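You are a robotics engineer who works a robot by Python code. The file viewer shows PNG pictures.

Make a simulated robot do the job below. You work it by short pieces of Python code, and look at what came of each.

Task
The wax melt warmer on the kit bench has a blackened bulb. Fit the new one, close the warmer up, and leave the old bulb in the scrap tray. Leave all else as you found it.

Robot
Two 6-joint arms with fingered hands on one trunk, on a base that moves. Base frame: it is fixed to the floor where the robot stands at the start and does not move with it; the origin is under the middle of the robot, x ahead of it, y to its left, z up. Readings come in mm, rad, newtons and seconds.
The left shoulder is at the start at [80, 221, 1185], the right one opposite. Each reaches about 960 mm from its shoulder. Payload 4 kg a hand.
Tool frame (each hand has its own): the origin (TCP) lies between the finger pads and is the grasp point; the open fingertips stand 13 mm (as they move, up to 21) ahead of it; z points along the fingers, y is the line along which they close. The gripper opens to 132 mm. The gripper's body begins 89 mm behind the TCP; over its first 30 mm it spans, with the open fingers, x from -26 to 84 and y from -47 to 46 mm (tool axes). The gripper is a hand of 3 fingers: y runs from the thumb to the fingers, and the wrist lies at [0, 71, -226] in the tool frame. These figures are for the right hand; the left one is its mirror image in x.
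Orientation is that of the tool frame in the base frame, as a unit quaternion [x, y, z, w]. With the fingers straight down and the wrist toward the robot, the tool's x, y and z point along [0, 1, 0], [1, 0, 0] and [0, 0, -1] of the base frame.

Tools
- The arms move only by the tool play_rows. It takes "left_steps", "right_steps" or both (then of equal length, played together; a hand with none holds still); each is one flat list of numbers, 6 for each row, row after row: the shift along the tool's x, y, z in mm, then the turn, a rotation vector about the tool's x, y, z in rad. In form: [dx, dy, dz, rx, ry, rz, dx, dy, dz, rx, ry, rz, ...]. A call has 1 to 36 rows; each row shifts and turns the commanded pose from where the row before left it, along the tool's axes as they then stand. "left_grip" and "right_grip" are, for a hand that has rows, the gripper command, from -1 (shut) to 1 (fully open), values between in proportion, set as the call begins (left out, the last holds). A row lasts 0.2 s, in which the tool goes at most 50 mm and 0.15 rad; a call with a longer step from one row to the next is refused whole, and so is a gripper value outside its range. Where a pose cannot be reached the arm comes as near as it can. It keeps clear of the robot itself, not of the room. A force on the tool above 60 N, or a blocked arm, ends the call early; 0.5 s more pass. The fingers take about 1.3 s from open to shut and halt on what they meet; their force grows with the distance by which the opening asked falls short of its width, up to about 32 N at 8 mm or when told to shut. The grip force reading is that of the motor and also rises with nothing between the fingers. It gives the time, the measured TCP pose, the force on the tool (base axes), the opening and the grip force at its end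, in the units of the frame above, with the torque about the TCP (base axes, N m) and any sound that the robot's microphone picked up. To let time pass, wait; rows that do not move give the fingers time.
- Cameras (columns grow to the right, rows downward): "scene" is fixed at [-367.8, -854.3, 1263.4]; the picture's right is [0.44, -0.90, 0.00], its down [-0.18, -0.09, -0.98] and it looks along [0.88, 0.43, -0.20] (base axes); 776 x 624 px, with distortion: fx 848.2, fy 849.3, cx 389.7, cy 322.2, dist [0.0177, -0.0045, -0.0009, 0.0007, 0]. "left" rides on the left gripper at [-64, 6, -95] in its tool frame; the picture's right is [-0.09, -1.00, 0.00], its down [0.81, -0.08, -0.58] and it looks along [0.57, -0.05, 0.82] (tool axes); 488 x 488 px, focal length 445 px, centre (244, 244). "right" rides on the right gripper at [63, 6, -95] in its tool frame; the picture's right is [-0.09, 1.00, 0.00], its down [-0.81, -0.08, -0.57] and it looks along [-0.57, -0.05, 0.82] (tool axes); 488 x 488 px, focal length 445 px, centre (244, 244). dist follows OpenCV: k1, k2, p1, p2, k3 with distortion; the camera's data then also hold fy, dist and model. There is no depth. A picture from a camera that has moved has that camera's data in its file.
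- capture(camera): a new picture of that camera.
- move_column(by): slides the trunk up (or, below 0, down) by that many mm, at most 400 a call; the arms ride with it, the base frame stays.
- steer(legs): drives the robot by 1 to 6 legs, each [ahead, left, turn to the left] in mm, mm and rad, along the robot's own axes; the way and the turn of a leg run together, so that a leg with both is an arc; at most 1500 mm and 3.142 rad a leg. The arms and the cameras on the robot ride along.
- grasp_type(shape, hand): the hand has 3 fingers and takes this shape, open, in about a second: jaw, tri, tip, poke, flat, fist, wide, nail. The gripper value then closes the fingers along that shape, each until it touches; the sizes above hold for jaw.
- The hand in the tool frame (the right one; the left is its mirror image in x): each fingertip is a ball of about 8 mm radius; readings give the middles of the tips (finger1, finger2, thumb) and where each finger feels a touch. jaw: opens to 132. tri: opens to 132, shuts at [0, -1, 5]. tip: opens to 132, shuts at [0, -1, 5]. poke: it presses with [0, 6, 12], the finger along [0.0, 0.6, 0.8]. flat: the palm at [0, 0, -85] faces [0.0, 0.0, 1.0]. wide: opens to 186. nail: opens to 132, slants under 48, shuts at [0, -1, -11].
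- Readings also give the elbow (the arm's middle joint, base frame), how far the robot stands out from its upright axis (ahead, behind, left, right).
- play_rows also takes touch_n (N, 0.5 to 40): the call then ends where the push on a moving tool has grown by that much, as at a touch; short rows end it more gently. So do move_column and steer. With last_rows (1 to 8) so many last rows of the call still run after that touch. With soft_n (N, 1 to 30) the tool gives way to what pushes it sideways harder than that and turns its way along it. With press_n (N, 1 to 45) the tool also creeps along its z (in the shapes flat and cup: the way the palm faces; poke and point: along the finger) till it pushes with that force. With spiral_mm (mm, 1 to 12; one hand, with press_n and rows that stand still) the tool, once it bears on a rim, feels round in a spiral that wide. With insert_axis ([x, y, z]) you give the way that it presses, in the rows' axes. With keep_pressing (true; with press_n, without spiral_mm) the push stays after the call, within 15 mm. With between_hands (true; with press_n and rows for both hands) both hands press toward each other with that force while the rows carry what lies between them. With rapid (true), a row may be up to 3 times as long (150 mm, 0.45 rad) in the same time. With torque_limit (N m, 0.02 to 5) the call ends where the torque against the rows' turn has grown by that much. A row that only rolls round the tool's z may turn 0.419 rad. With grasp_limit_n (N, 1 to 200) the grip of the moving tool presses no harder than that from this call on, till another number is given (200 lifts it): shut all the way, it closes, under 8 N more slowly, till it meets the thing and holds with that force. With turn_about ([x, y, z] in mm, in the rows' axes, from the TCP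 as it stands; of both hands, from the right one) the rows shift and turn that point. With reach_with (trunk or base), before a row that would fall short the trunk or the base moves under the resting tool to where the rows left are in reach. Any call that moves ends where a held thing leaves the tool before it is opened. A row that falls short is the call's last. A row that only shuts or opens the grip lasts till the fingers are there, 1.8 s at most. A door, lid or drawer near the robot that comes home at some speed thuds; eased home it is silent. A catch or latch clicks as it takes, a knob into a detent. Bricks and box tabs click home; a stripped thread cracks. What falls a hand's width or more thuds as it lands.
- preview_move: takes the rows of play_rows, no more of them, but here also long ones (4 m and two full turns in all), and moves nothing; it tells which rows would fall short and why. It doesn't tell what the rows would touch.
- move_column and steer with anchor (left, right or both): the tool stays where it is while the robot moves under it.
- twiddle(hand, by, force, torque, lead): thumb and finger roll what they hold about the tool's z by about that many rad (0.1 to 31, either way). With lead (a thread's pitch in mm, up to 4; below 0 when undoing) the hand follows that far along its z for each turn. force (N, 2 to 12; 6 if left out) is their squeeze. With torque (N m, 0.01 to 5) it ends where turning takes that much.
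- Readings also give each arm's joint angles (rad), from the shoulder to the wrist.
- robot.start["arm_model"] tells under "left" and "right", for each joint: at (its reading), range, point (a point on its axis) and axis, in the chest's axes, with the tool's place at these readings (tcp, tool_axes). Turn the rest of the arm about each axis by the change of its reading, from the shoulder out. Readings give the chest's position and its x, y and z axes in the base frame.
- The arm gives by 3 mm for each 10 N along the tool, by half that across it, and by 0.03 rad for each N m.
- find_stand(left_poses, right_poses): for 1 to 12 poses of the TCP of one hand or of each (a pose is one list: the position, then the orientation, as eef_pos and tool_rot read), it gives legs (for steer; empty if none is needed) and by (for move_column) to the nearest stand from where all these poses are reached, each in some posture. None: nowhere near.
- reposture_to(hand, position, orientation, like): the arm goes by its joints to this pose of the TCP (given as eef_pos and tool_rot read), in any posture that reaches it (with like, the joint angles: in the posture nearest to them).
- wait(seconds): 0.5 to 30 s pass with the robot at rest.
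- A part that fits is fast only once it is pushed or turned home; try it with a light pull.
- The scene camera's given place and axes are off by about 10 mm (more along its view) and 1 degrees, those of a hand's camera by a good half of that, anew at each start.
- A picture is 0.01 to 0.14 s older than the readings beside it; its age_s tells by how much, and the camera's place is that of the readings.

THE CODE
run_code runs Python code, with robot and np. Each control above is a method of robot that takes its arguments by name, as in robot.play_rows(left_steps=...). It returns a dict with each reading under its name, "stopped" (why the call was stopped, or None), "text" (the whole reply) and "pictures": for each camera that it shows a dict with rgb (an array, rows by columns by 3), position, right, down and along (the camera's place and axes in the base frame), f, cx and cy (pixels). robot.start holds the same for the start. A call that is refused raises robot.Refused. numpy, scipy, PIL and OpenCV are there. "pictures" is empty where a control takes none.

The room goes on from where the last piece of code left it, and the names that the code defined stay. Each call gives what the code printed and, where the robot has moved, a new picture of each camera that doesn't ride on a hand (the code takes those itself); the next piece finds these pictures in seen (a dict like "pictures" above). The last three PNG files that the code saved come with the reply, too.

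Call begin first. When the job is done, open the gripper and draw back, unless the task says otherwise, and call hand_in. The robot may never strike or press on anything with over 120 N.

Request:
begin()

```text
The code runs in /workdir/runs/start0.
clock: 0.0
left_eef_pos: [727.8, 221.3, 654.1]
left_tool_rot: [0.685, 0.685, 0.175, 0.175]
left_ft_force: [0.0, 0.6, -0.9]
left_torque: [-0.03, -0.01, -0.05]
left_finger_gap: 131.9
left_finger_force: 0.0
left_shape: jaw
left_fingertips: [[-12.3, 73.7, 4.7], [12.3, 74.3, 5.0], [-0.6, -74.6, 4.4]]
left_joint angles: [0.0, 0.646, 0.0, 0.979, 0.0, -1.82, 0.0]
left_elbow: [336.5, 222.5, 910.1]
right_eef_pos: [208.6, -269.1, 1310.7]
right_tool_rot: [0.707, 0.707, 0.0, -0.001]
right_ft_force: [-0.5, -0.3, 0.1]
right_torque: [0.01, 0.01, 0.05]
right_finger_gap: 131.6
right_finger_force: 0.1
right_shape: jaw
right_fingertips: [[12.3, 74.2, 4.8], [-12.1, 73.9, 5.1], [-0.2, -74.9, 4.1]]
right_joint angles: [0.241, 1.616, 0.0, 2.162, 0.159, 1.822, -0.147]
right_elbow: [442.5, -311.8, 1238.0]
trunk travel left (down, up): [-437.0, 403.0]
robot x, y, heading: [0.6, -0.8, 0.003]
stands out: [807.0, 290.0, 292.0, 373.0]
chest position: [5.0, 0.0, 1185.4]
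chest axes: [[1.0, 0.0, -0.0032], [0.0, 1.0, 0.0003], [0.0032, -0.0003, 1.0]]
at 0 s; pictures: scene
```

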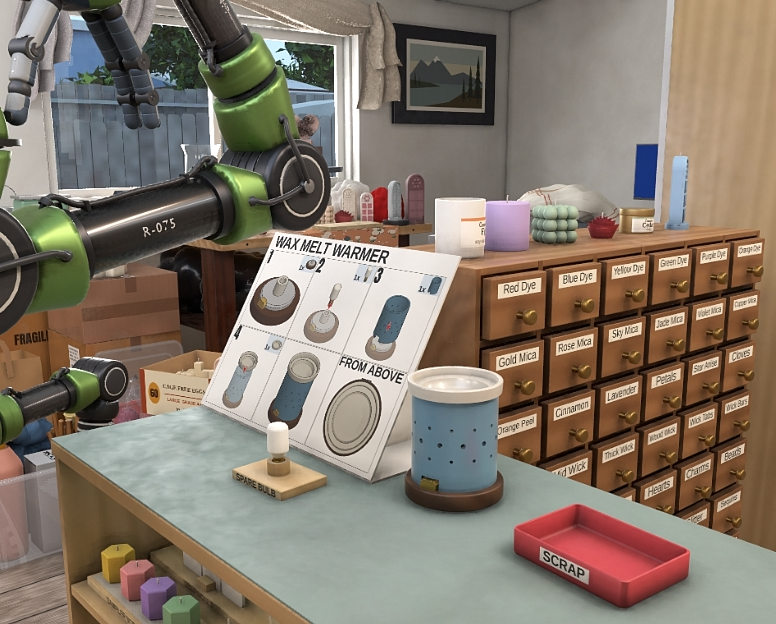

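```python
from PIL import Image
import numpy as np, json
print(robot.start.keys())
print(robot.start['arm_model'])
def save(pic,name,crop=None,scale=1):
    im=Image.fromarray(pic['rgb'])
    if crop: im=im.crop(crop)
    if scale!=1: im=im.resize((int(im.width*scale),int(im.height*scale)),Image.LANCZOS)
    im.save(name)
s=robot.capture(camera='scene')
print(s.keys()); p=s['pictures']['scene']; print({k:v for k,v in p.items() if k!='rgb'})
save(p,'card.png',(190,220,470,500),4)
save(p,'warm.png',(380,340,540,520),5)
l=robot.capture(camera='left')['pictures']['left']; r=robot.capture(camera='right')['pictures']['right']
Image.fromarray(np.hstack([l['rgb'],r['rgb']])).save('lr.png')
```

```text
dict_keys(['stopped', 'text', 'clock', 'left_eef_pos', 'left_tool_rot', 'left_ft_force', 'left_torque', 'left_finger_gap', 'left_finger_force', 'left_shape', 'left_fingertips', 'left_joint angles', 'left_elbow', 'right_eef_pos', 'right_tool_rot', 'right_ft_force', 'right_torque', 'right_finger_gap', 'right_finger_force', 'right_shape', 'right_fingertips', 'right_joint angles', 'right_elbow', 'trunk travel left (down, up)', 'robot x, y, heading', 'stands out', 'chest position', 'chest axes', 'pictures', 'arm_model'])
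{'left': {'at': [0.0, 0.6449, 0.0, 0.97913, 0.0, -1.8202, 0.0], 'range': [[-1.8675, 1.8675], [-1.15192, 2.16421], [0.0, 0.0], [0.03491, 2.56563], [-2.86234, 2.86234], [-2.00713, 2.00713], [-3.00197, 3.00197]], 'point': [[75.9, 221.3, 103.9], [76.2, 221.2, 0.3], [144.1, 221.2, -89.4], [332.8, 221.1, -275.7], [444.2, 221.1, -307.4], [676.4, 221.1, -294.3], [663.0, 221.1, -363.0]], 'axis': [[-0.0032, 0.0003, 1.0], [0.0, -1.0, 0.0003], [0.0, 0.0, 0.0], [0.0, -1.0, 0.0003], [-0.9984, 0.0, -0.0565], [0.0, -1.0, 0.0003], [0.1916, 0.0003, 0.9815]], 'slides': [False, False, False, False, False, False, False], 'tcp': [723.8, 221.1, -525.9], 'tool_axes': [[0.0, 1.0, -0.0003], [0.875, 0.0001, 0.4841], [0.4841, -0.0003, -0.875]]}, 'right': {'at': [0.24033, 1.616, 0.0, 2.16159, 0.15795, 1.82143, -0.14643], 'range': [[-1.8675, 1.8675], [-1.15192, 2.16421], [0.0, 0.0], [0.03491, 2.56563], [-2.86234, 2.86234], [-2.00713, 2.00713], [-3.00197, 3.00197]], 'point': [[75.9, -220.4, 104.1], [76.2, -220.4, 0.5], [185.3, -247.2, 5.9], [438.2, -309.2, 56.5], [404.4, -300.9, 167.0], [269.6, -268.0, 353.6], [224.9, -268.0, 299.7]], 'axis': [[0.0032, -0.0003, -1.0], [-0.2381, -0.9712, -0.0004], [0.0, 0.0, 0.0], [-0.2381, -0.9712, -0.0004], [-0.5795, 0.1417, 0.8026], [-0.1125, -0.9893, 0.0934], [-0.6383, -0.0001, -0.7698]], 'slides': [False, False, False, False, False, False, False], 'tcp': [200.2, -268.1, 127.6], 'tool_axes': [[0.0001, 1.0, -0.0003], [1.0, -0.0001, 0.0058], [0.0058, -0.0003, -1.0]]}}
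dict_keys(['stopped', 'text', 'taken', 'pictures'])
{'position': array([-367.8, -854.3, 1263.4]), 'right': array([ 0.4395, -0.8982,  0.    ]), 'down': array([-0.1835, -0.0898, -0.9789]), 'along': array([ 0.8793,  0.4303, -0.2042]), 'f': 848.2, 'cx': 389.7, 'cy': 322.2, 'fy': 849.3, 'dist': array([ 0.0177, -0.0045, -0.0009,  0.0007,  0.    ]), 'model': 'radial', 'age_s': 0.136}
at 0 s; pictures: card.png, warm.png, lr.png
```

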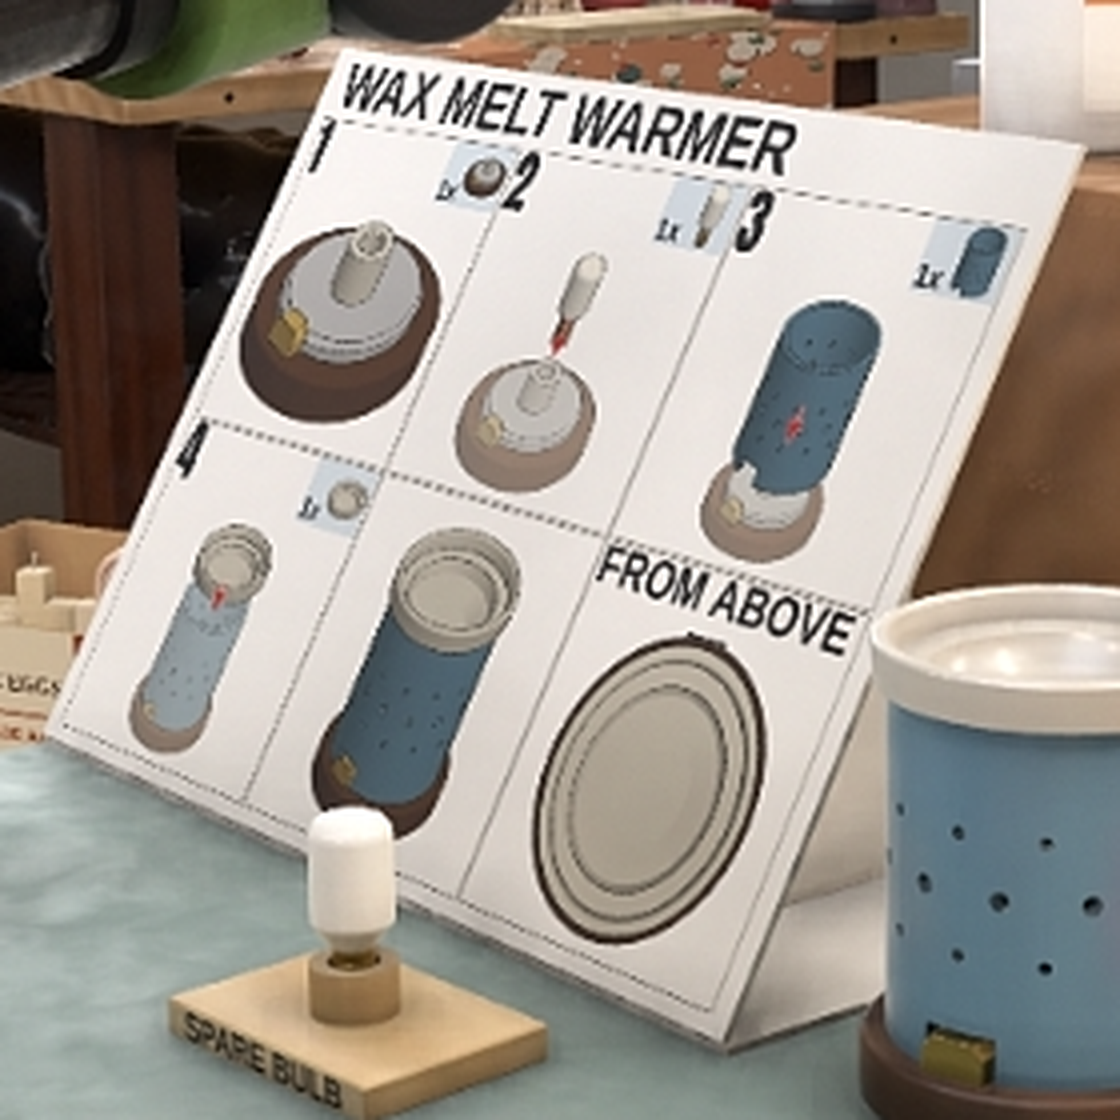

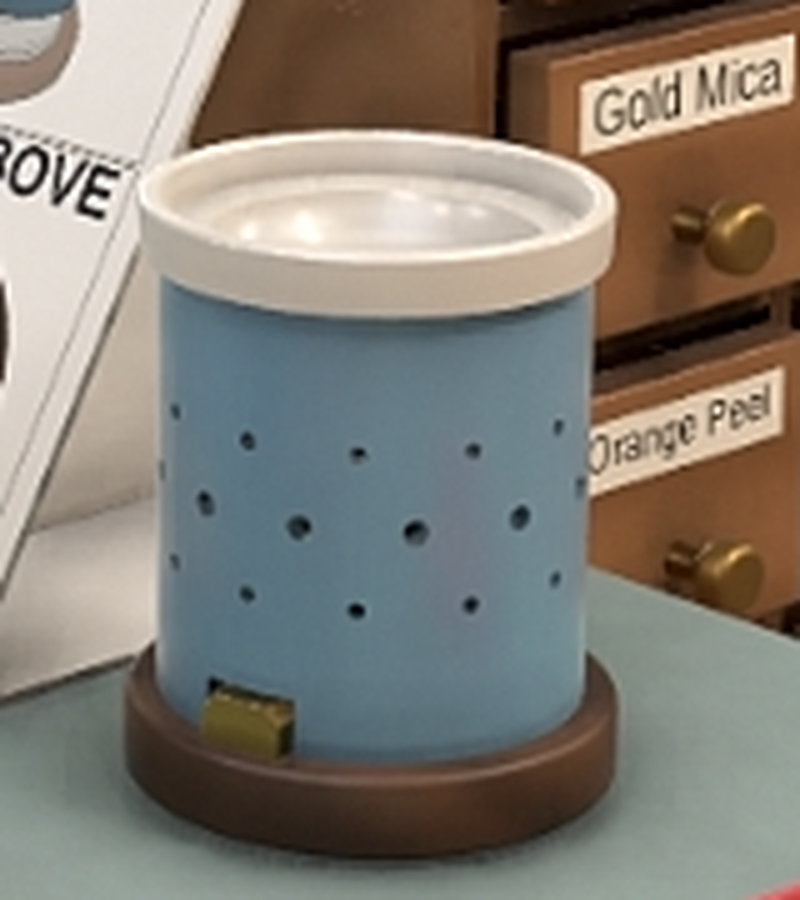

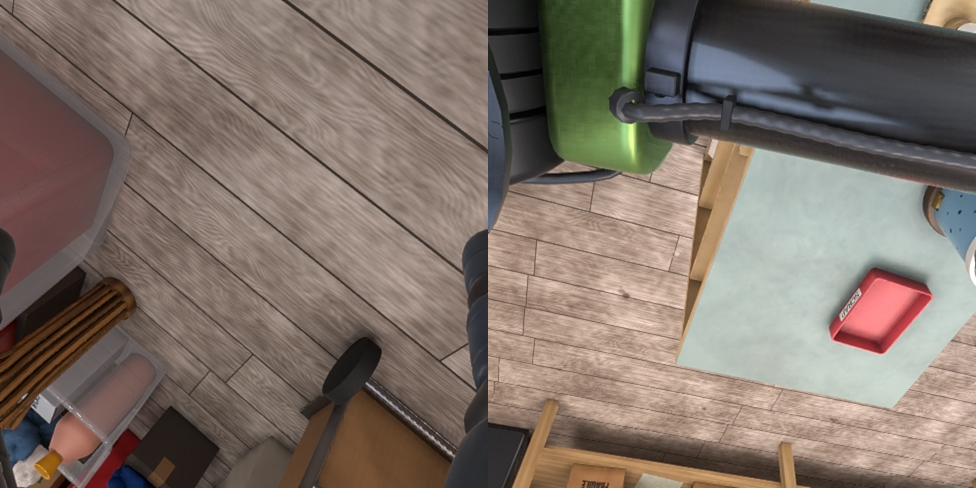

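```python
import cv2
from scipy.spatial.transform import Rotation as R
np.set_printoptions(precision=3,suppress=True,linewidth=150)
def ray(p,u,v):
    K=np.array([[p['f'],0,p['cx']],[0,p.get('fy',p['f']),p['cy']],[0,0,1]])
    d=np.array(p.get('dist',np.zeros(5)),float)
    x,y=cv2.undistortPoints(np.array([[[u,v]]],float),K,d)[0,0]
    w=x*np.array(p['right'])+y*np.array(p['down'])+np.array(p['along'])
    return np.array(p['position'],float),w/np.linalg.norm(w)
def proj(p,X):
    X=np.atleast_2d(np.array(X,float))-p['position']
    c=np.stack([X@p['right'],X@p['down'],X@p['along']],1)
    K=np.array([[p['f'],0,p['cx']],[0,p.get('fy',p['f']),p['cy']],[0,0,1]])
    d=np.array(p.get('dist',np.zeros(5)),float)
    return cv2.projectPoints(c,np.zeros(3),np.zeros(3),K,d)[0][:,0]
def tri(*obs):
    A=np.zeros((3,3));b=np.zeros(3);rs=[]
    for p,u,v in obs:
        o,d=ray(p,u,v);M=np.eye(3)-np.outer(d,d);A+=M;b+=M@o;rs.append((o,M))
    X=np.linalg.solve(A,b)
    return X,[round(float(np.linalg.norm(M@(X-o))),1) for o,M in rs]
def onz(p,u,v,z):
    o,d=ray(p,u,v);return o+d*(z-o[2])/d[2]
S0=p;R0=r
print({k:v for k,v in r.items() if k!='rgb'})
save(r,'r.png',scale=2)
save(p,'s.png',(380,400,776,624),3)
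```

```text
{'position': array([ 214.8, -207.1, 1404.9]), 'right': array([ 0.996, -0.091,  0.001]), 'down': array([-0.075, -0.815,  0.574]), 'along': array([-0.052, -0.572, -0.819]), 'f': 444.7, 'cx': 244.0, 'cy': 244.0, 'age_s': 0.122}
at 0 s; pictures: r.png, s.png
```

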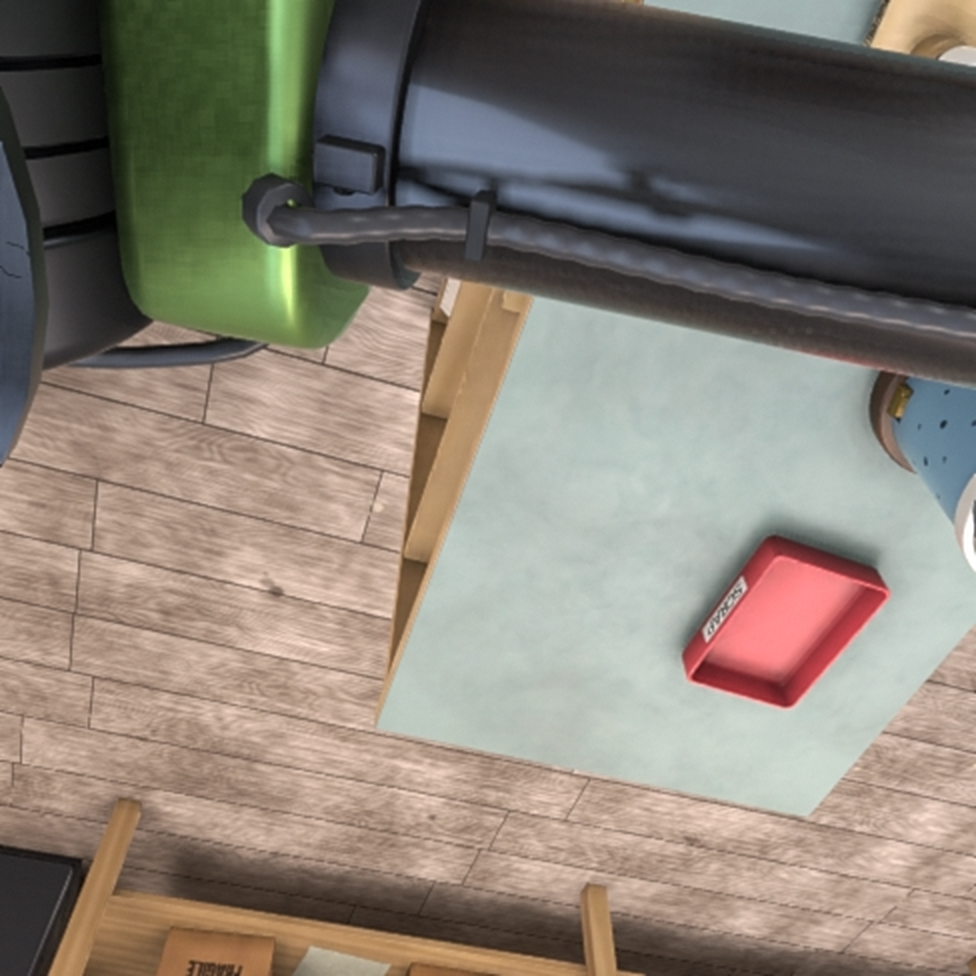

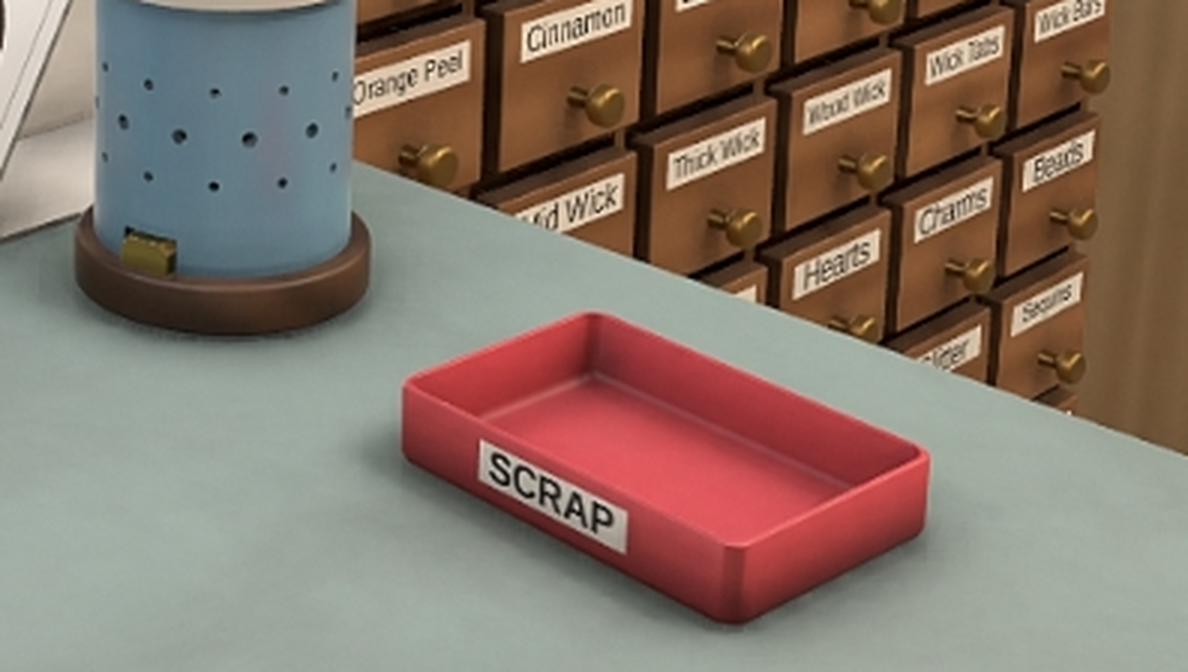

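```python
for a,b in [((405,382),(773,536)),((593,313),(880,571)),((928,455),(788,708)),((735,546),(686,680)),((150,245),(900,400))]:
    print(tri((S0,380+a[0]/3,400+a[1]/3),(R0,b[0]/2,b[1]/2)))
for a,b in [((405,382),(773,536)),((593,313),(889,595))]:
    print(tri((S0,380+a[0]/3,400+a[1]/3),(R0,b[0]/2,b[1]/2)))
```

```text
(array([ 384.515, -623.82 ,  895.649]), [0.5, 0.5])
(array([ 467.59 , -665.364,  895.011]), [0.6, 0.6])
(array([ 404.341, -788.688,  905.094]), [9.1, 9.1])
(array([ 319.532, -747.391,  905.912]), [8.9, 8.9])
(array([ 449.867, -508.617,  901.685]), [5.6, 5.6])
(array([ 384.515, -623.82 ,  895.649]), [0.5, 0.5])
(array([ 466.428, -671.219,  903.788]), [9.5, 9.5])
at 0 s; pictures: none, as the robot has not moved
```

```python
zt=878
for n,(u,v) in dict(cornerFL=(52,439),edgeF=(310,622),backL=(200,406),back=(775,553),warm_front=(452,510),warmL=(405,490),warmR=(504,489),blockF=(280,499),blockL=(233,478),blockR=(327,484),cardL=(200,405),cardR=(371,482),cardB=(410,472)).items():
    print(n,onz(S0,u,v,zt))
for n,(u,v) in dict(c1=(377,727),c2=(808,815),e=(530,297),b=(975,625)).items():
    print(n,onz(R0,u/2,v/2,zt))
```

```text
cornerFL [405.351  27.483 878.   ]
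edgeF [ 174.737 -515.45   878.   ]
backL [609.754 -57.009 878.   ]
back [ 476.772 -854.248  878.   ]
warm_front [ 430.36  -538.553  878.   ]
warmL [ 457.114 -470.045  878.   ]
warmR [ 509.72  -570.586  878.   ]
blockF [ 373.158 -355.693  878.   ]
blockL [ 400.009 -272.062  878.   ]
blockR [ 433.093 -381.177  878.   ]
cardL [613.79  -53.807 878.   ]
cardR [ 460.895 -424.387  878.   ]
cardB [ 509.121 -452.381  878.   ]
c1 [  58.949 -825.335  878.   ]
c2 [ 456.482 -991.977  878.   ]
e [ 221.074 -431.539  878.   ]
b [ 562.513 -746.864  878.   ]
at 0 s; pictures: none, as the robot has not moved
```

```python
AM=robot.start['arm_model']
def fk(hand,q,full=False):
    m=AM[hand];T=np.eye(4);pts=[]
    for i in range(7):
        a=np.array(m['axis'][i]);pt=np.array(m['point'][i])
        pts.append((T@np.r_[pt,1])[:3])
        if np.linalg.norm(a)<.5: continue
        Rm=R.from_rotvec(a/np.linalg.norm(a)*(q[i]-m['at'][i])).as_matrix()
        Ti=np.eye(4);Ti[:3,:3]=Rm;Ti[:3,3]=pt-Rm@pt
        T=T@Ti
    P=(T@np.r_[m['tcp'],1])[:3];Rt=T[:3,:3]@np.array(m['tool_axes']).T
    return (P,Rt,np.array(pts)) if full else (P,Rt)
from scipy.optimize import least_squares
def ik_all(hand,P,Rt,n=40,seed=0):
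    m=AM[hand];idx=[0,1,3,4,5,6];lo=np.array([m['range'][i][0] for i in idx]);hi=np.array([m['range'][i][1] for i in idx])
    rng=np.random.default_rng(seed);sol=[]
    def f(x):
        q=np.zeros(7);q[idx]=x;p,r=fk(hand,q)
        return np.r_[(p-P)/200,R.from_matrix(r@Rt.T).as_rotvec()]
    for k in range(n):
        o=least_squares(f,lo+(hi-lo)*rng.random(6),bounds=(lo,hi),max_nfev=60)
        if o.cost<1e-6 and not any(np.abs(o.x-s[idx]).max()<.05 for s in sol):
            q=np.zeros(7);q[idx]=o.x;sol.append(q)
    return sol
def Rdown(yaw):
    # tool y points along heading yaw (deg)
    return R.from_euler('z',yaw,degrees=True).as_matrix()@np.array([[0,1,0],[1,0,0],[0,0,-1.]]).T
ch=np.array([5,0,1185.4])
import time
t=time.time()
for dz in (0,200,400):
  for P in ([483,-520,1050],):
    for yaw in (-30,):
        for q in ik_all('right',np.array(P)-ch-[0,0,dz],Rdown(yaw),n=15):
            print(dz,P,yaw,q,fk('right',q,True)[2][[3,5]]+ch+[0,0,dz])
print(time.time()-t)
```

```text
1.9152486324310303
at 0 s; pictures: none, as the robot has not moved
```

```python
print(fk('right',AM['right']['at'],True))
print(ik_all('right',np.array([208.6,-269.1,1310.7])-ch,Rdown(0),n=15))
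for P in ([483,-520,1050],[483,-520,950],[400,-400,950]):
  for yaw in (-30,150):
    o=robot.find_stand(right_poses=[list(P)+list(R.from_matrix(Rdown(yaw)).as_quat())])
    print(P,yaw,o['text'] if o else o)
```

```text
(array([ 200.2, -268.1,  127.6]), array([[ 0.   ,  1.   ,  0.006],
       [ 1.   , -0.   , -0.   ],
       [-0.   ,  0.006, -1.   ]]), array([[  75.9, -220.4,  104.1],
       [  76.2, -220.4,    0.5],
       [ 185.3, -247.2,    5.9],
       [ 438.2, -309.2,   56.5],
       [ 404.4, -300.9,  167. ],
       [ 269.6, -268. ,  353.6],
       [ 224.9, -268. ,  299.7]]))
[array([ 0.24 ,  1.602,  0.   ,  2.161,  0.159,  1.829, -0.144])]
[483, -520, 1050] -30 legs: None
by: None
[483, -520, 1050] 150 legs: [[0.0, 75.0, 0.0]]
by: 100.0
[483, -520, 950] -30 legs: None
by: None
[483, -520, 950] 150 legs: [[0.0, 75.0, 0.0]]
by: 0.0
[400, -400, 950] -30 legs: None
by: None
[400, -400, 950] 150 legs: [[0.0, -75.0, 0.0]]
by: 100.0
at 0 s; pictures: scene
```

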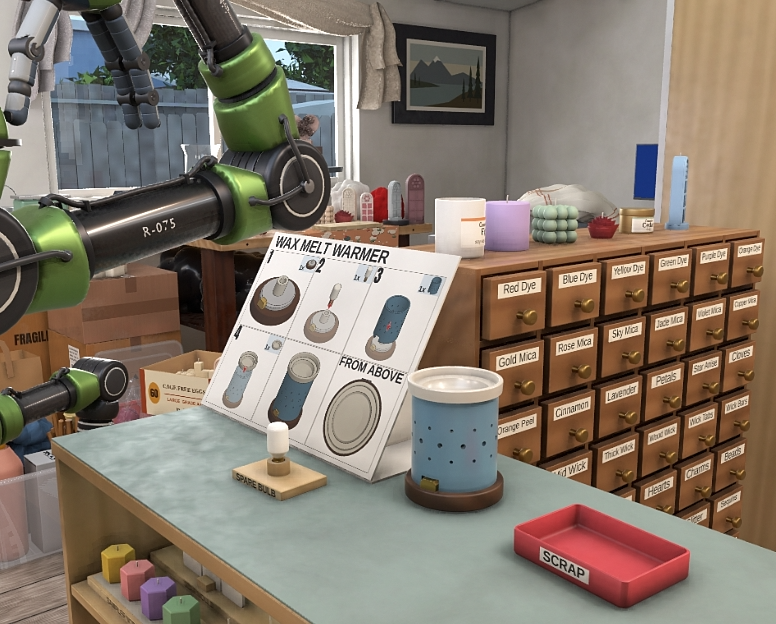

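```python
IDX=[0,1,3,4,5,6]
def ik(hand,P,Rt,q0):
    m=AM[hand];lo=np.array([m['range'][i][0] for i in IDX]);hi=np.array([m['range'][i][1] for i in IDX])
    def f(x):
        q=np.zeros(7);q[IDX]=x;p,r=fk(hand,q)
        return np.r_[(p-P)/200,R.from_matrix(r@Rt.T).as_rotvec()]
    o=least_squares(f,np.clip(np.array(q0)[IDX],lo+1e-4,hi-1e-4),bounds=(lo,hi),max_nfev=60)
    q=np.zeros(7);q[IDX]=o.x
    return q,o.cost
for dz in (150,350):
  for z in (950,1150):
    for yaw in (-180,-150,-120,-90,-60,60,90,120,150):
        P=np.array([640,-100,z])
        for q in ik_all('right',P-ch-[0,0,dz],Rdown(yaw),n=8):
            print(dz,z,yaw,q,(fk('right',q,True)[2][3]+ch+[0,0,dz]).round())
```

```text
150 950 -150 [-0.17   0.455  0.     1.705  0.226 -1.498  2.849] [ 278. -187. 1016.]
150 950 -120 [-0.113  0.507  0.     1.617 -2.596  1.651 -0.755] [ 296. -196. 1027.]
150 950 -120 [-0.113  0.508  0.     1.616  0.546 -1.651  2.387] [ 296. -196. 1027.]
150 950 -90 [-0.089  0.593  0.     1.469 -2.401  1.889 -1.177] [ 322. -199. 1047.]
150 950 -90 [-0.089  0.593  0.     1.468  0.74  -1.889  1.965] [ 322. -199. 1047.]
150 950 120 [-0.334  0.575  0.     1.5   -0.713 -1.841 -2.042] [ 305. -143. 1043.]
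150 950 120 [-0.334  0.575  0.     1.5    2.429  1.841  1.099] [ 305. -143. 1043.]
150 950 150 [-0.304  0.494  0.     1.639  2.649  1.615  0.672] [ 284. -157. 1024.]
150 1150 -150 [-0.169  0.798  0.     1.798  0.241 -1.923  2.95 ] [ 373. -171. 1102.]
150 1150 -120 [-0.112  0.835  0.     1.71  -2.534  2.006 -0.518] [ 383. -187. 1113.]
150 1150 -120 [-0.113  0.835  0.     1.71   0.607 -2.006  2.623] [ 383. -186. 1113.]
150 1150 150 [-0.303  0.826  0.     1.733  2.6    1.985  0.457] [ 370. -131. 1110.]
350 950 -150 [-0.17   0.338  0.     1.283  0.273 -0.975  2.711] [ 240. -193. 1195.]
350 950 -120 [-0.113  0.407  0.     1.18  -2.552  1.195 -1.044] [ 264. -200. 1207.]
350 950 -120 [-0.113  0.407  0.     1.18   0.59  -1.194  2.098] [ 264. -200. 1207.]
350 950 -90 [-0.089  0.524  0.     0.993 -2.442  1.475 -1.535] [ 302. -201. 1231.]
350 950 -90 [-0.089  0.524  0.     0.993  0.699 -1.474  1.606] [ 302. -201. 1231.]
350 950 -60 [-0.1    0.679  0.     0.725  0.633 -1.707  1.138] [ 346. -194. 1269.]
350 950 -60 [-0.1    0.679  0.     0.725 -2.508  1.708 -2.004] [ 346. -194. 1269.]
350 950 60 [-0.298  0.857  0.     0.389  2.679  1.776  2.42 ] [ 377. -130. 1320.]
350 950 90 [-0.33   0.647  0.     0.784  2.485  1.672  1.913] [ 324. -137. 1260.]
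350 950 90 [-0.33   0.647  0.     0.783 -0.656 -1.672 -1.228] [ 324. -137. 1260.]
350 950 120 [-0.335  0.499  0.     1.035  2.451  1.424  1.447] [ 283. -151. 1225.]
350 950 120 [-0.335  0.499  0.     1.034 -0.691 -1.423 -1.694] [ 283. -151. 1225.]
350 950 150 [-0.304  0.389  0.     1.207  2.596  1.145  0.941] [ 252. -167. 1204.]
350 1150 -150 [-0.17   0.455  0.     1.705  0.226 -1.498  2.849] [ 278. -187. 1216.]
350 1150 -120 [-0.113  0.507  0.     1.617 -2.596  1.651 -0.755] [ 296. -196. 1227.]
350 1150 -120 [-0.113  0.508  0.     1.616  0.546 -1.651  2.387] [ 296. -196. 1227.]
350 1150 -90 [-0.089  0.593  0.     1.469 -2.401  1.889 -1.177] [ 322. -199. 1247.]
350 1150 -90 [-0.089  0.593  0.     1.468  0.74  -1.889  1.965] [ 322. -199. 1247.]
350 1150 120 [-0.334  0.575  0.     1.5   -0.713 -1.841 -2.042] [ 305. -143. 1243.]
350 1150 120 [-0.334  0.575  0.     1.5    2.429  1.841  1.099] [ 305. -143. 1243.]
350 1150 150 [-0.304  0.494  0.     1.639  2.649  1.615  0.672] [ 284. -157. 1224.]
at 0 s; pictures: none, as the robot has not moved
```

```python
ST={}
def upd(o,show=True):
    ST.update({k:v for k,v in o.items() if k not in('pictures','text')})
    if show: brief(o)
    return o
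def brief(o):
    s=f"t={o.get('clock')} stopped={o.get('stopped')}"
    for h in('left','right'):
        if h+'_eef_pos' in o:
            s+=f"\n {h}: p={o[h+'_eef_pos']} F={o.get(h+'_ft_force')} T={o.get(h+'_torque')} gap={o.get(h+'_finger_gap')} gf={o.get(h+'_finger_force')}"
    known=('stopped','text','clock','pictures','trunk travel left (down, up)','robot x, y, heading','stands out','chest position','chest axes')
    for k,v in o.items():
        if k in known: continue
        if any(k==h+'_'+e for h in('left','right') for e in('eef_pos','tool_rot','ft_force','torque','finger_gap','finger_force','shape','fingertips','joint angles','elbow')): continue
        s+=f"\n {k}: {v}"
    print(s)
upd(robot.start,False)
o=upd(robot.move_column(by=350));print(o['text'])
```

```text
t=4.9 stopped=None
 left: p=[728.2, 219.8, 1002.8] F=[-0.5, -0.1, -0.5] T=[0.01, 0.01, -0.02] gap=131.9 gf=0.0
 right: p=[209.2, -269.5, 1660.4] F=[0.6, -0.6, -0.1] T=[-0.01, -0.06, 0.01] gap=131.6 gf=0.0
clock: 4.9
left_eef_pos: [728.2, 219.8, 1002.8]
left_tool_rot: [0.685, 0.686, 0.175, 0.174]
left_ft_force: [-0.5, -0.1, -0.5]
left_torque: [0.01, 0.01, -0.02]
left_finger_gap: 131.9
left_finger_force: 0.0
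left_shape: jaw
left_fingertips: [[-12.3, 73.7, 4.7], [12.3, 74.3, 5.0], [-0.6, -74.6, 4.4]]
left_joint angles: [0.0, 0.642, 0.0, 0.986, 0.0, -1.826, 0.0]
left_elbow: [335.1, 219.5, 1256.4]
right_eef_pos: [209.2, -269.5, 1660.4]
right_tool_rot: [0.707, 0.707, -0.001, -0.002]
right_ft_force: [0.6, -0.6, -0.1]
right_torque: [-0.01, -0.06, 0.01]
right_finger_gap: 131.6
right_finger_force: 0.0
right_shape: jaw
right_fingertips: [[12.3, 74.2, 4.8], [-12.1, 73.9, 5.1], [-0.2, -74.9, 4.1]]
right_joint angles: [0.243, 1.618, 0.0, 2.159, 0.159, 1.82, -0.148]
right_elbow: [442.4, -308.0, 1587.7]
trunk travel left (down, up): [-787.0, 53.0]
robot x, y, heading: [0.6, -0.8, 0.003]
stands out: [807.0, 290.0, 292.0, 374.0]
chest position: [4.1, -0.5, 1534.0]
chest axes: [[1.0, 0.0, -0.0033], [0.0, 1.0, 0.0004], [0.0033, -0.0004, 1.0]]
at 5 s; pictures: scene
```

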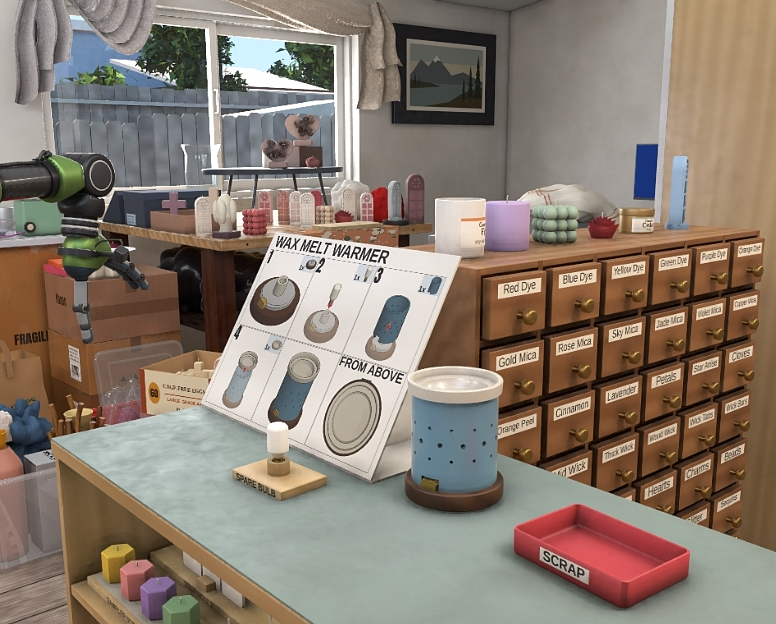

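```python
def chest():
    return np.array(ST['chest position']),np.array(ST['chest axes']).T
def ikw(hand,P,Rt,q0=None,alls=False):
    c,A=chest()
    if alls: return ik_all(hand,A.T@(np.array(P,float)-c),A.T@Rt,n=12)
    if q0 is None: q0=ST[hand+'_joint angles']
    return ik(hand,A.T@(np.array(P,float)-c),A.T@Rt,q0)
def quat(Rm): return [float(x) for x in R.from_matrix(Rm).as_quat()]
print(ikw('right',[560,-260,1280],Rdown(-135),alls=True))
print(ikw('left',[520,260,1230],Rdown(135),alls=True))
```

```text
[]
[]
at 5 s; pictures: none, as the robot has not moved
```

```python
for P in ([600,-260,1200],[560,-260,1150],[650,-260,1250]):
    for yaw in (-120,-150):
        print(P,yaw,ikw('right',P,Rdown(yaw),alls=True))
for P in ([600,260,1200],[560,260,1150]):
    for yaw in (120,150):
        print(P,yaw,ikw('left',P,Rdown(yaw),alls=True))
```

```text
[600, -260, 1200] -120 [array([ 0.204,  0.507,  0.   ,  1.797, -2.427,  1.943, -0.858]), array([ 0.204,  0.507,  0.   ,  1.797,  0.714, -1.942,  2.283])]
[600, -260, 1200] -150 [array([ 0.161,  0.443,  0.   ,  1.909, -2.715,  1.758, -0.475]), array([ 0.161,  0.443,  0.   ,  1.909,  0.426, -1.758,  2.667])]
[560, -260, 1150] -120 [array([ 0.222,  0.347,  0.   ,  1.889, -2.436,  1.9  , -0.917]), array([ 0.222,  0.347,  0.   ,  1.889,  0.705, -1.899,  2.225])]
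[560, -260, 1150] -150 [array([ 0.176,  0.278,  0.   ,  1.994, -2.712,  1.69 , -0.518]), array([ 0.176,  0.278,  0.   ,  1.994,  0.43 , -1.69 ,  2.623])]
[650, -260, 1250] -120 [array([ 0.186,  0.691,  0.   ,  1.633, -2.431,  1.948, -0.834]), array([ 0.185,  0.691,  0.   ,  1.633,  0.71 , -1.948,  2.308])]
[650, -260, 1250] -150 [array([ 0.146,  0.629,  0.   ,  1.755, -2.722,  1.783, -0.451]), array([ 0.145,  0.629,  0.   ,  1.755,  0.42 , -1.782,  2.69 ])]
[600, 260, 1200] 120 [array([ 0.205,  0.507,  0.   ,  1.797, -2.427,  1.942, -0.859]), array([ 0.205,  0.507,  0.   ,  1.797,  0.714, -1.943,  2.283])]
[600, 260, 1200] 150 [array([ 0.161,  0.443,  0.   ,  1.909, -2.715,  1.758, -0.475]), array([ 0.161,  0.443,  0.   ,  1.909,  0.427, -1.758,  2.667])]
[560, 260, 1150] 120 [array([ 0.222,  0.347,  0.   ,  1.889, -2.436,  1.899, -0.917]), array([ 0.222,  0.347,  0.   ,  1.889,  0.706, -1.899,  2.224])]
[560, 260, 1150] 150 [array([ 0.177,  0.278,  0.   ,  1.994, -2.711,  1.689, -0.519]), array([ 0.177,  0.278,  0.   ,  1.994,  0.43 , -1.69 ,  2.623])]
at 5 s; pictures: none, as the robot has not moved
```

```python
o_,d_=ray(S0,461,257); print('card top right', o_+d_*(520-o_[0])/d_[0])
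try:
    o=upd(robot.reposture_to(hand='right',position=[650,-300,1290],orientation=quat(Rdown(-150)),like=[0.2,0.7,0,1.755,0.42,-1.85,2.69]))
    print(o['right_joint angles'])
except robot.Refused as e: print('refused',e)
```

```text
card top right [ 520.    -509.095 1140.199]
refused it found no way there; nothing moved
at 5 s; pictures: scene
```

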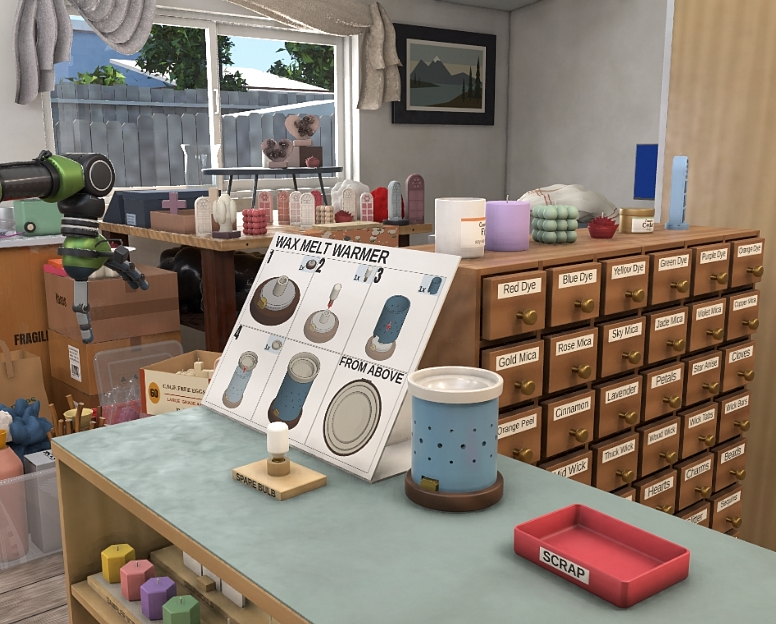

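```python
def fkw(hand,q):
    c,A=chest();P,Rt,pts=fk(hand,q,True)
    return A@P+c,A@Rt,pts@A.T+c
qa=np.array(ST['right_joint angles'])
qb,cst=ikw('right',[650,-300,1280],Rdown(-150),[0.2,0.7,0,1.755,0.42,-1.85,2.69]);print(qb,cst)
for s in np.linspace(0,1,9):
    q=qa+(qb-qa)*s;P,Rt,pts=fkw('right',q);print(s,q,P.round(),Rt[:,2],pts[5].round())
```

```text
[ 0.221  0.697  0.     1.736  0.47  -1.848  2.665] 2.2189192615211227e-22
0.0 [ 0.243  1.618  0.     2.159  0.159  1.82  -0.148] [ 204. -269. 1662.] [ 0.     0.001 -1.   ] [ 275. -269. 1887.]
0.125 [0.24  1.503 0.    2.106 0.198 1.362 0.204] [ 138. -301. 1731.] [-0.598 -0.163 -0.785] [ 329. -282. 1869.]
0.25 [0.238 1.388 0.    2.053 0.237 0.903 0.555] [ 151. -339. 1853.] [-0.917 -0.344 -0.202] [ 383. -294. 1841.]
0.375 [0.235 1.273 0.    2.    0.276 0.445 0.907] [ 271. -378. 1960.] [-0.728 -0.519  0.448] [ 433. -305. 1804.]
0.5 [ 0.232  1.157  0.     1.947  0.315 -0.014  1.258] [ 469. -405. 1977.] [-0.108 -0.632  0.768] [ 479. -315. 1759.]
0.625 [ 0.229  1.042  0.     1.894  0.353 -0.472  1.61 ] [ 667. -409. 1867.] [ 0.569 -0.62   0.54 ] [ 518. -323. 1705.]
0.75 [ 0.227  0.927  0.     1.841  0.392 -0.931  1.961] [ 780. -385. 1662.] [ 0.879 -0.468 -0.096] [ 551. -329. 1644.]
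0.875 [ 0.224  0.812  0.     1.789  0.431 -1.389  2.313] [ 766. -343. 1439.] [ 0.633 -0.229 -0.739] [ 575. -334. 1577.]
1.0 [ 0.221  0.697  0.     1.736  0.47  -1.848  2.665] [ 650. -300. 1280.] [ 0. -0. -1.] [ 589. -335. 1506.]
at 5 s; pictures: none, as the robot has not moved
```

```python
qb2,cst=ikw('right',[650,-300,1280],Rdown(-150),[0.2,0.7,0,1.755,-2.7,1.85,-0.4]);print(qb2,cst)
for s in np.linspace(0,1,9):
    q=qa+(qb2-qa)*s;P,Rt,pts=fkw('right',q);print(s,q,P.round(),Rt[:,2],pts[5].round())
```

```text
[ 0.222  0.697  0.     1.736 -2.671  1.848 -0.477] 4.786927952433002e-19
0.0 [ 0.243  1.618  0.     2.159  0.159  1.82  -0.148] [ 204. -269. 1662.] [ 0.     0.001 -1.   ] [ 275. -269. 1887.]
0.125 [ 0.24   1.503  0.     2.106 -0.195  1.824 -0.189] [ 246. -207. 1661.] [-0.07   0.256 -0.964] [ 329. -282. 1869.]
0.25 [ 0.238  1.388  0.     2.053 -0.549  1.827 -0.23 ] [ 311. -157. 1662.] [-0.061  0.456 -0.888] [ 383. -294. 1841.]
0.375 [ 0.235  1.272  0.     2.    -0.902  1.831 -0.271] [ 394. -128. 1652.] [ 0.015  0.575 -0.818] [ 433. -305. 1804.]
0.5 [ 0.232  1.157  0.     1.947 -1.256  1.834 -0.313] [ 486. -124. 1620.] [ 0.121  0.602 -0.79 ] [ 478. -315. 1759.]
0.625 [ 0.23   1.042  0.     1.895 -1.61   1.838 -0.354] [ 570. -144. 1560.] [ 0.208  0.538 -0.817] [ 518. -323. 1705.]
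0.75 [ 0.227  0.927  0.     1.842 -1.964  1.841 -0.395] [ 632. -184. 1476.] [ 0.232  0.399 -0.887] [ 551. -329. 1644.]
0.875 [ 0.224  0.812  0.     1.789 -2.318  1.845 -0.436] [ 660. -238. 1378.] [ 0.164  0.21  -0.964] [ 574. -334. 1577.]
1.0 [ 0.222  0.697  0.     1.736 -2.671  1.848 -0.477] [ 650. -300. 1280.] [ 0. -0. -1.] [ 589. -335. 1506.]
at 5 s; pictures: none, as the robot has not moved
```

```python
for s in (0.5,1.0):
    q=qa+(qb2-qa)*s;P,Rt,pts=fkw('right',q)
    try:
        o=upd(robot.reposture_to(hand='right',position=[float(x) for x in P],orientation=quat(Rt),like=[float(x) for x in q]))
        print(o['right_joint angles'])
    except robot.Refused as e: print('refused',e);break
r=robot.capture(camera='right')['pictures']['right'];save(r,'r.png',scale=2)
```

```text
refused it found no way there; nothing moved
at 5 s; pictures: scene, r.png
```

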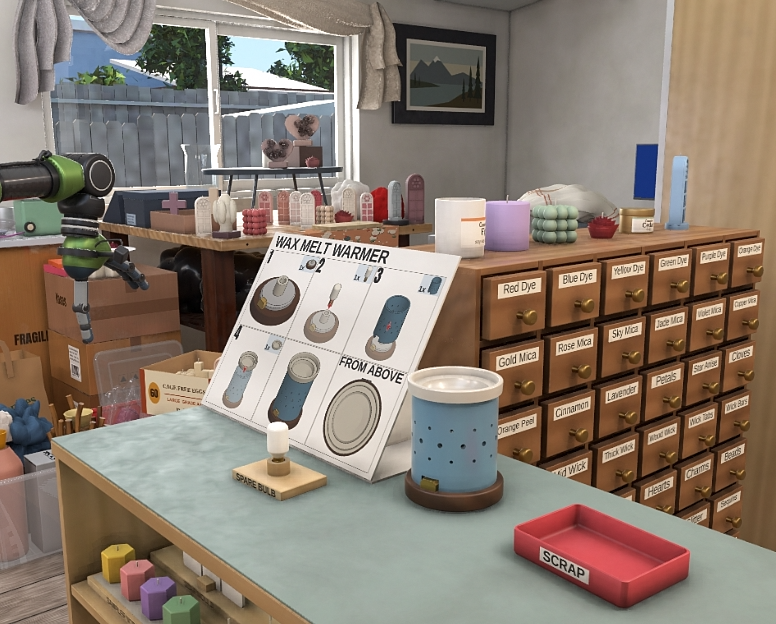

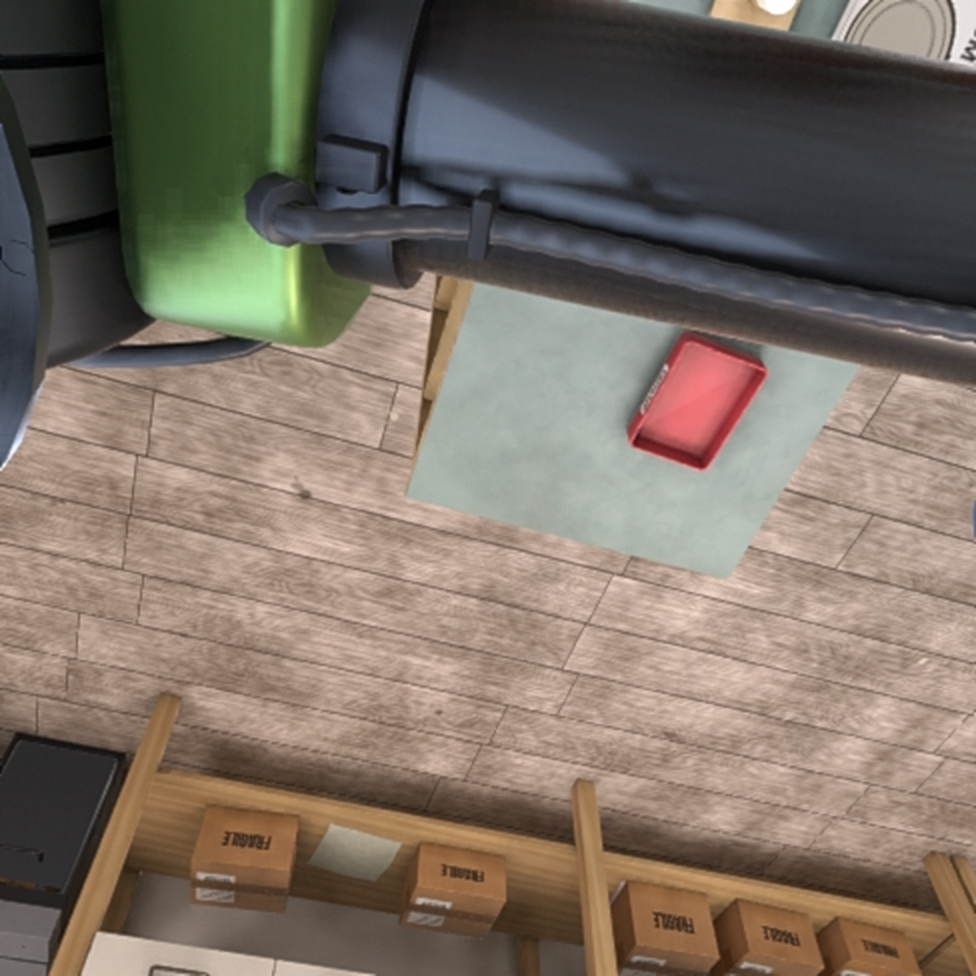

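```python
def pose(h): return np.array(ST[h+'_eef_pos'],float),R.from_quat(ST[h+'_tool_rot']).as_matrix()
def rows_through(P0,R0_,wps,step=40,rstep=0.12):
    rows=[];P,Rc=np.array(P0,float),R0_
    for Pt,Rt in wps:
        Pt=np.array(Pt,float)
        if Rt is None: Rt=Rc
        rv=R.from_matrix(Rc.T@Rt).as_rotvec()
        n=max(1,int(np.ceil(max(np.linalg.norm(Pt-P)/step,np.linalg.norm(rv)/rstep))))
        d=(Pt-P)/n;dR=R.from_rotvec(rv/n).as_matrix()
        for i in range(n):
            rows.append(np.r_[Rc.T@d,rv/n]);Rc=Rc@dR
        P=Pt
    return rows
def flat(rows): return [float(x) for r_ in rows for x in r_]
q1=qa.copy();q1[3]=1.8;q1[5]=1.7;q1[1]=1.5
path=[qa+(q1-qa)*s for s in (.5,1)]+[q1+(qb2-q1)*s for s in np.linspace(0,1,9)[1:]]
wps=[fkw('right',q)[:2] for q in path]
for w in wps: print(w[0].round())
rows=rows_through(*pose('right'),wps,step=48,rstep=.145);print(len(rows))
print(robot.preview_move(right_steps=flat(rows[:36]))['text'])
```

```text
[ 218. -274. 1702.]
[ 247. -282. 1741.]
[ 295. -216. 1721.]
[ 364. -164. 1695.]
[ 445. -132. 1657.]
[ 527. -126. 1601.]
[ 597. -144. 1529.]
[ 645. -183. 1446.]
[ 664. -238. 1359.]
[ 650. -300. 1280.]
30
every row is in reach
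right fingertips at the last pose, as now bent (base frame): [[592.0, -347.0, 1278.0], [580.0, -326.0, 1278.0], [715.0, -262.0, 1279.0]]
at 5 s; pictures: scene
```

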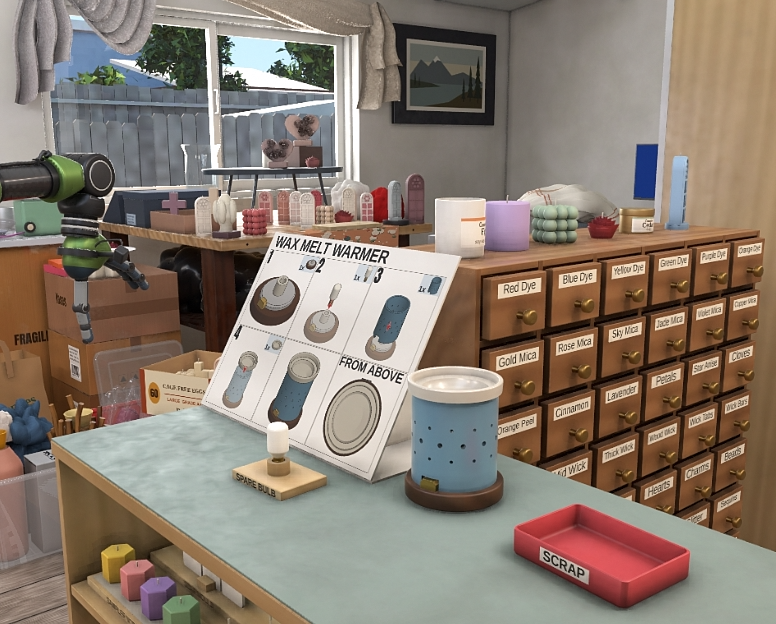

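```python
o=upd(robot.play_rows(right_steps=flat(rows)));print(o['right_joint angles'],o['right_tool_rot'])
r=robot.capture(camera='right')['pictures']['right'];save(r,'r.png',scale=2)
```

```text
t=12.0 stopped=None
 left: p=[727.8, 220.1, 1004.3] F=[0.2, -0.1, -0.1] T=[0.01, 0.01, -0.02] gap=131.9 gf=0.1
 right: p=[653.0, -299.6, 1283.4] F=[0.8, -0.3, -0.7] T=[-0.02, -0.01, 0.02] gap=131.6 gf=0.0
 right joints allow a turn about the tool's z of: [0.175, -0.349]
[0.222, 0.702, 0.0, 1.754, -2.667, 1.862, -0.473] [0.867, -0.499, 0.002, -0.001]
at 12 s; pictures: scene, r.png
```

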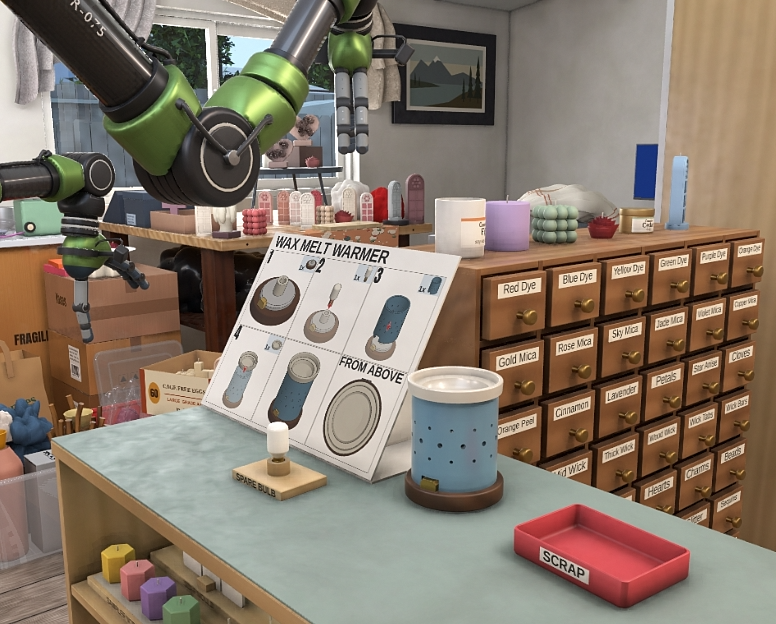

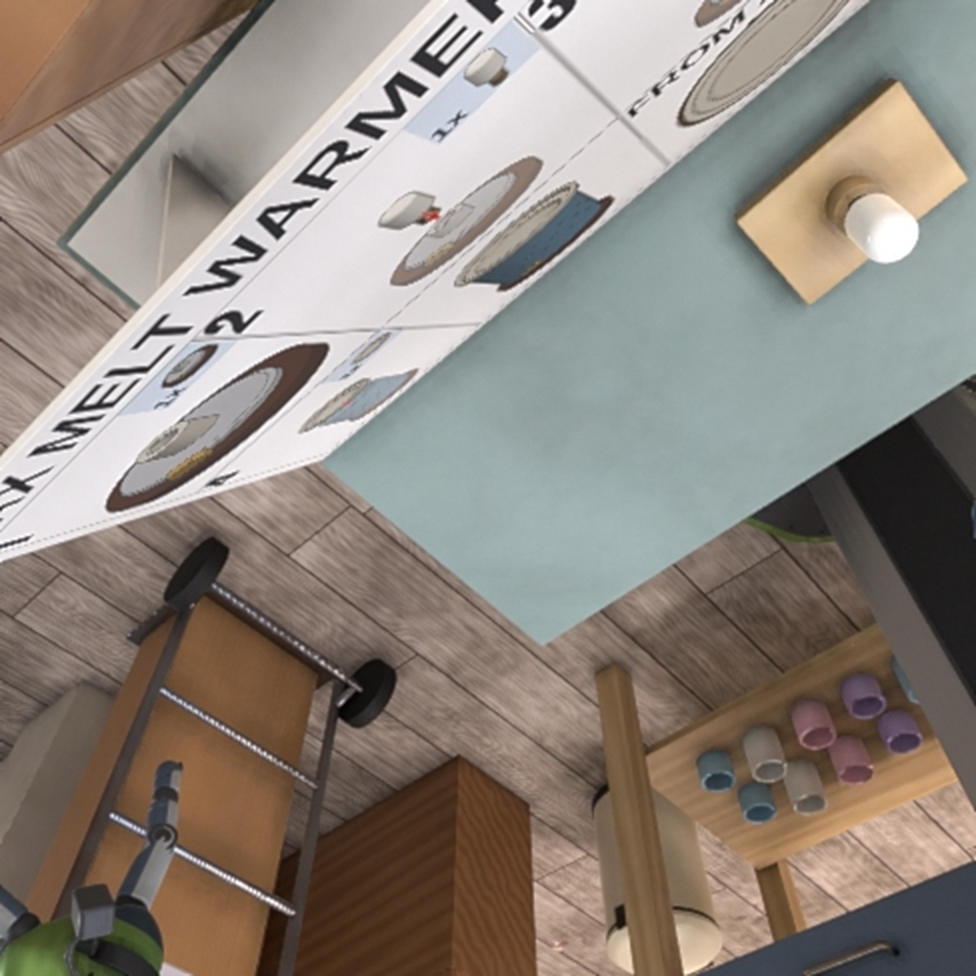

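```python
R1=r
ql=np.array(ST['left_joint angles'])
qt,cst=ikw('left',[600,260,1220],Rdown(135),[0.2,0.5,0,1.8,0.6,-1.85,2.4]);print(qt,cst)
wps=[fkw('left',ql+(qt-ql)*s)[:2] for s in np.linspace(0,1,7)[1:]]
for w in wps: print(w[0].round())
rows=rows_through(*pose('left'),wps,step=48,rstep=.145);print(len(rows))
t=robot.preview_move(left_steps=flat(rows[:36]))['text'];print(t)
if t.startswith('every row'):
    o=upd(robot.play_rows(left_steps=flat(rows)));print(o['left_joint angles'])
l=robot.capture(camera='left')['pictures']['left'];save(l,'l.png',scale=2)
```

```text
[ 0.188  0.504  0.     1.876  0.592 -1.881  2.5  ] 1.3473912246740548e-27
[ 737.  255. 1050.]
[ 728.  283. 1089.]
[ 705.  299. 1124.]
[ 673.  299. 1155.]
[ 637.  286. 1186.]
[ 600.  260. 1220.]
19
every row is in reach
left fingertips at the last pose, as now bent (base frame): [[555.0, 322.0, 1215.0], [538.0, 305.0, 1215.0], [652.0, 208.0, 1217.0]]
t=17.1 stopped=None
 left: p=[599.4, 263.5, 1221.0] F=[0.6, -0.1, -0.6] T=[0.0, 0.0, -0.02] gap=131.9 gf=0.0
 right: p=[650.7, -299.0, 1283.9] F=[-0.2, 0.5, -0.4] T=[-0.01, 0.01, 0.02] gap=131.6 gf=0.0
 left joints allow a turn about the tool's z of: [0.175, -0.698]
[0.194, 0.501, 0.0, 1.895, 0.599, -1.894, 2.505]
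at 17 s; pictures: scene, l.png
```

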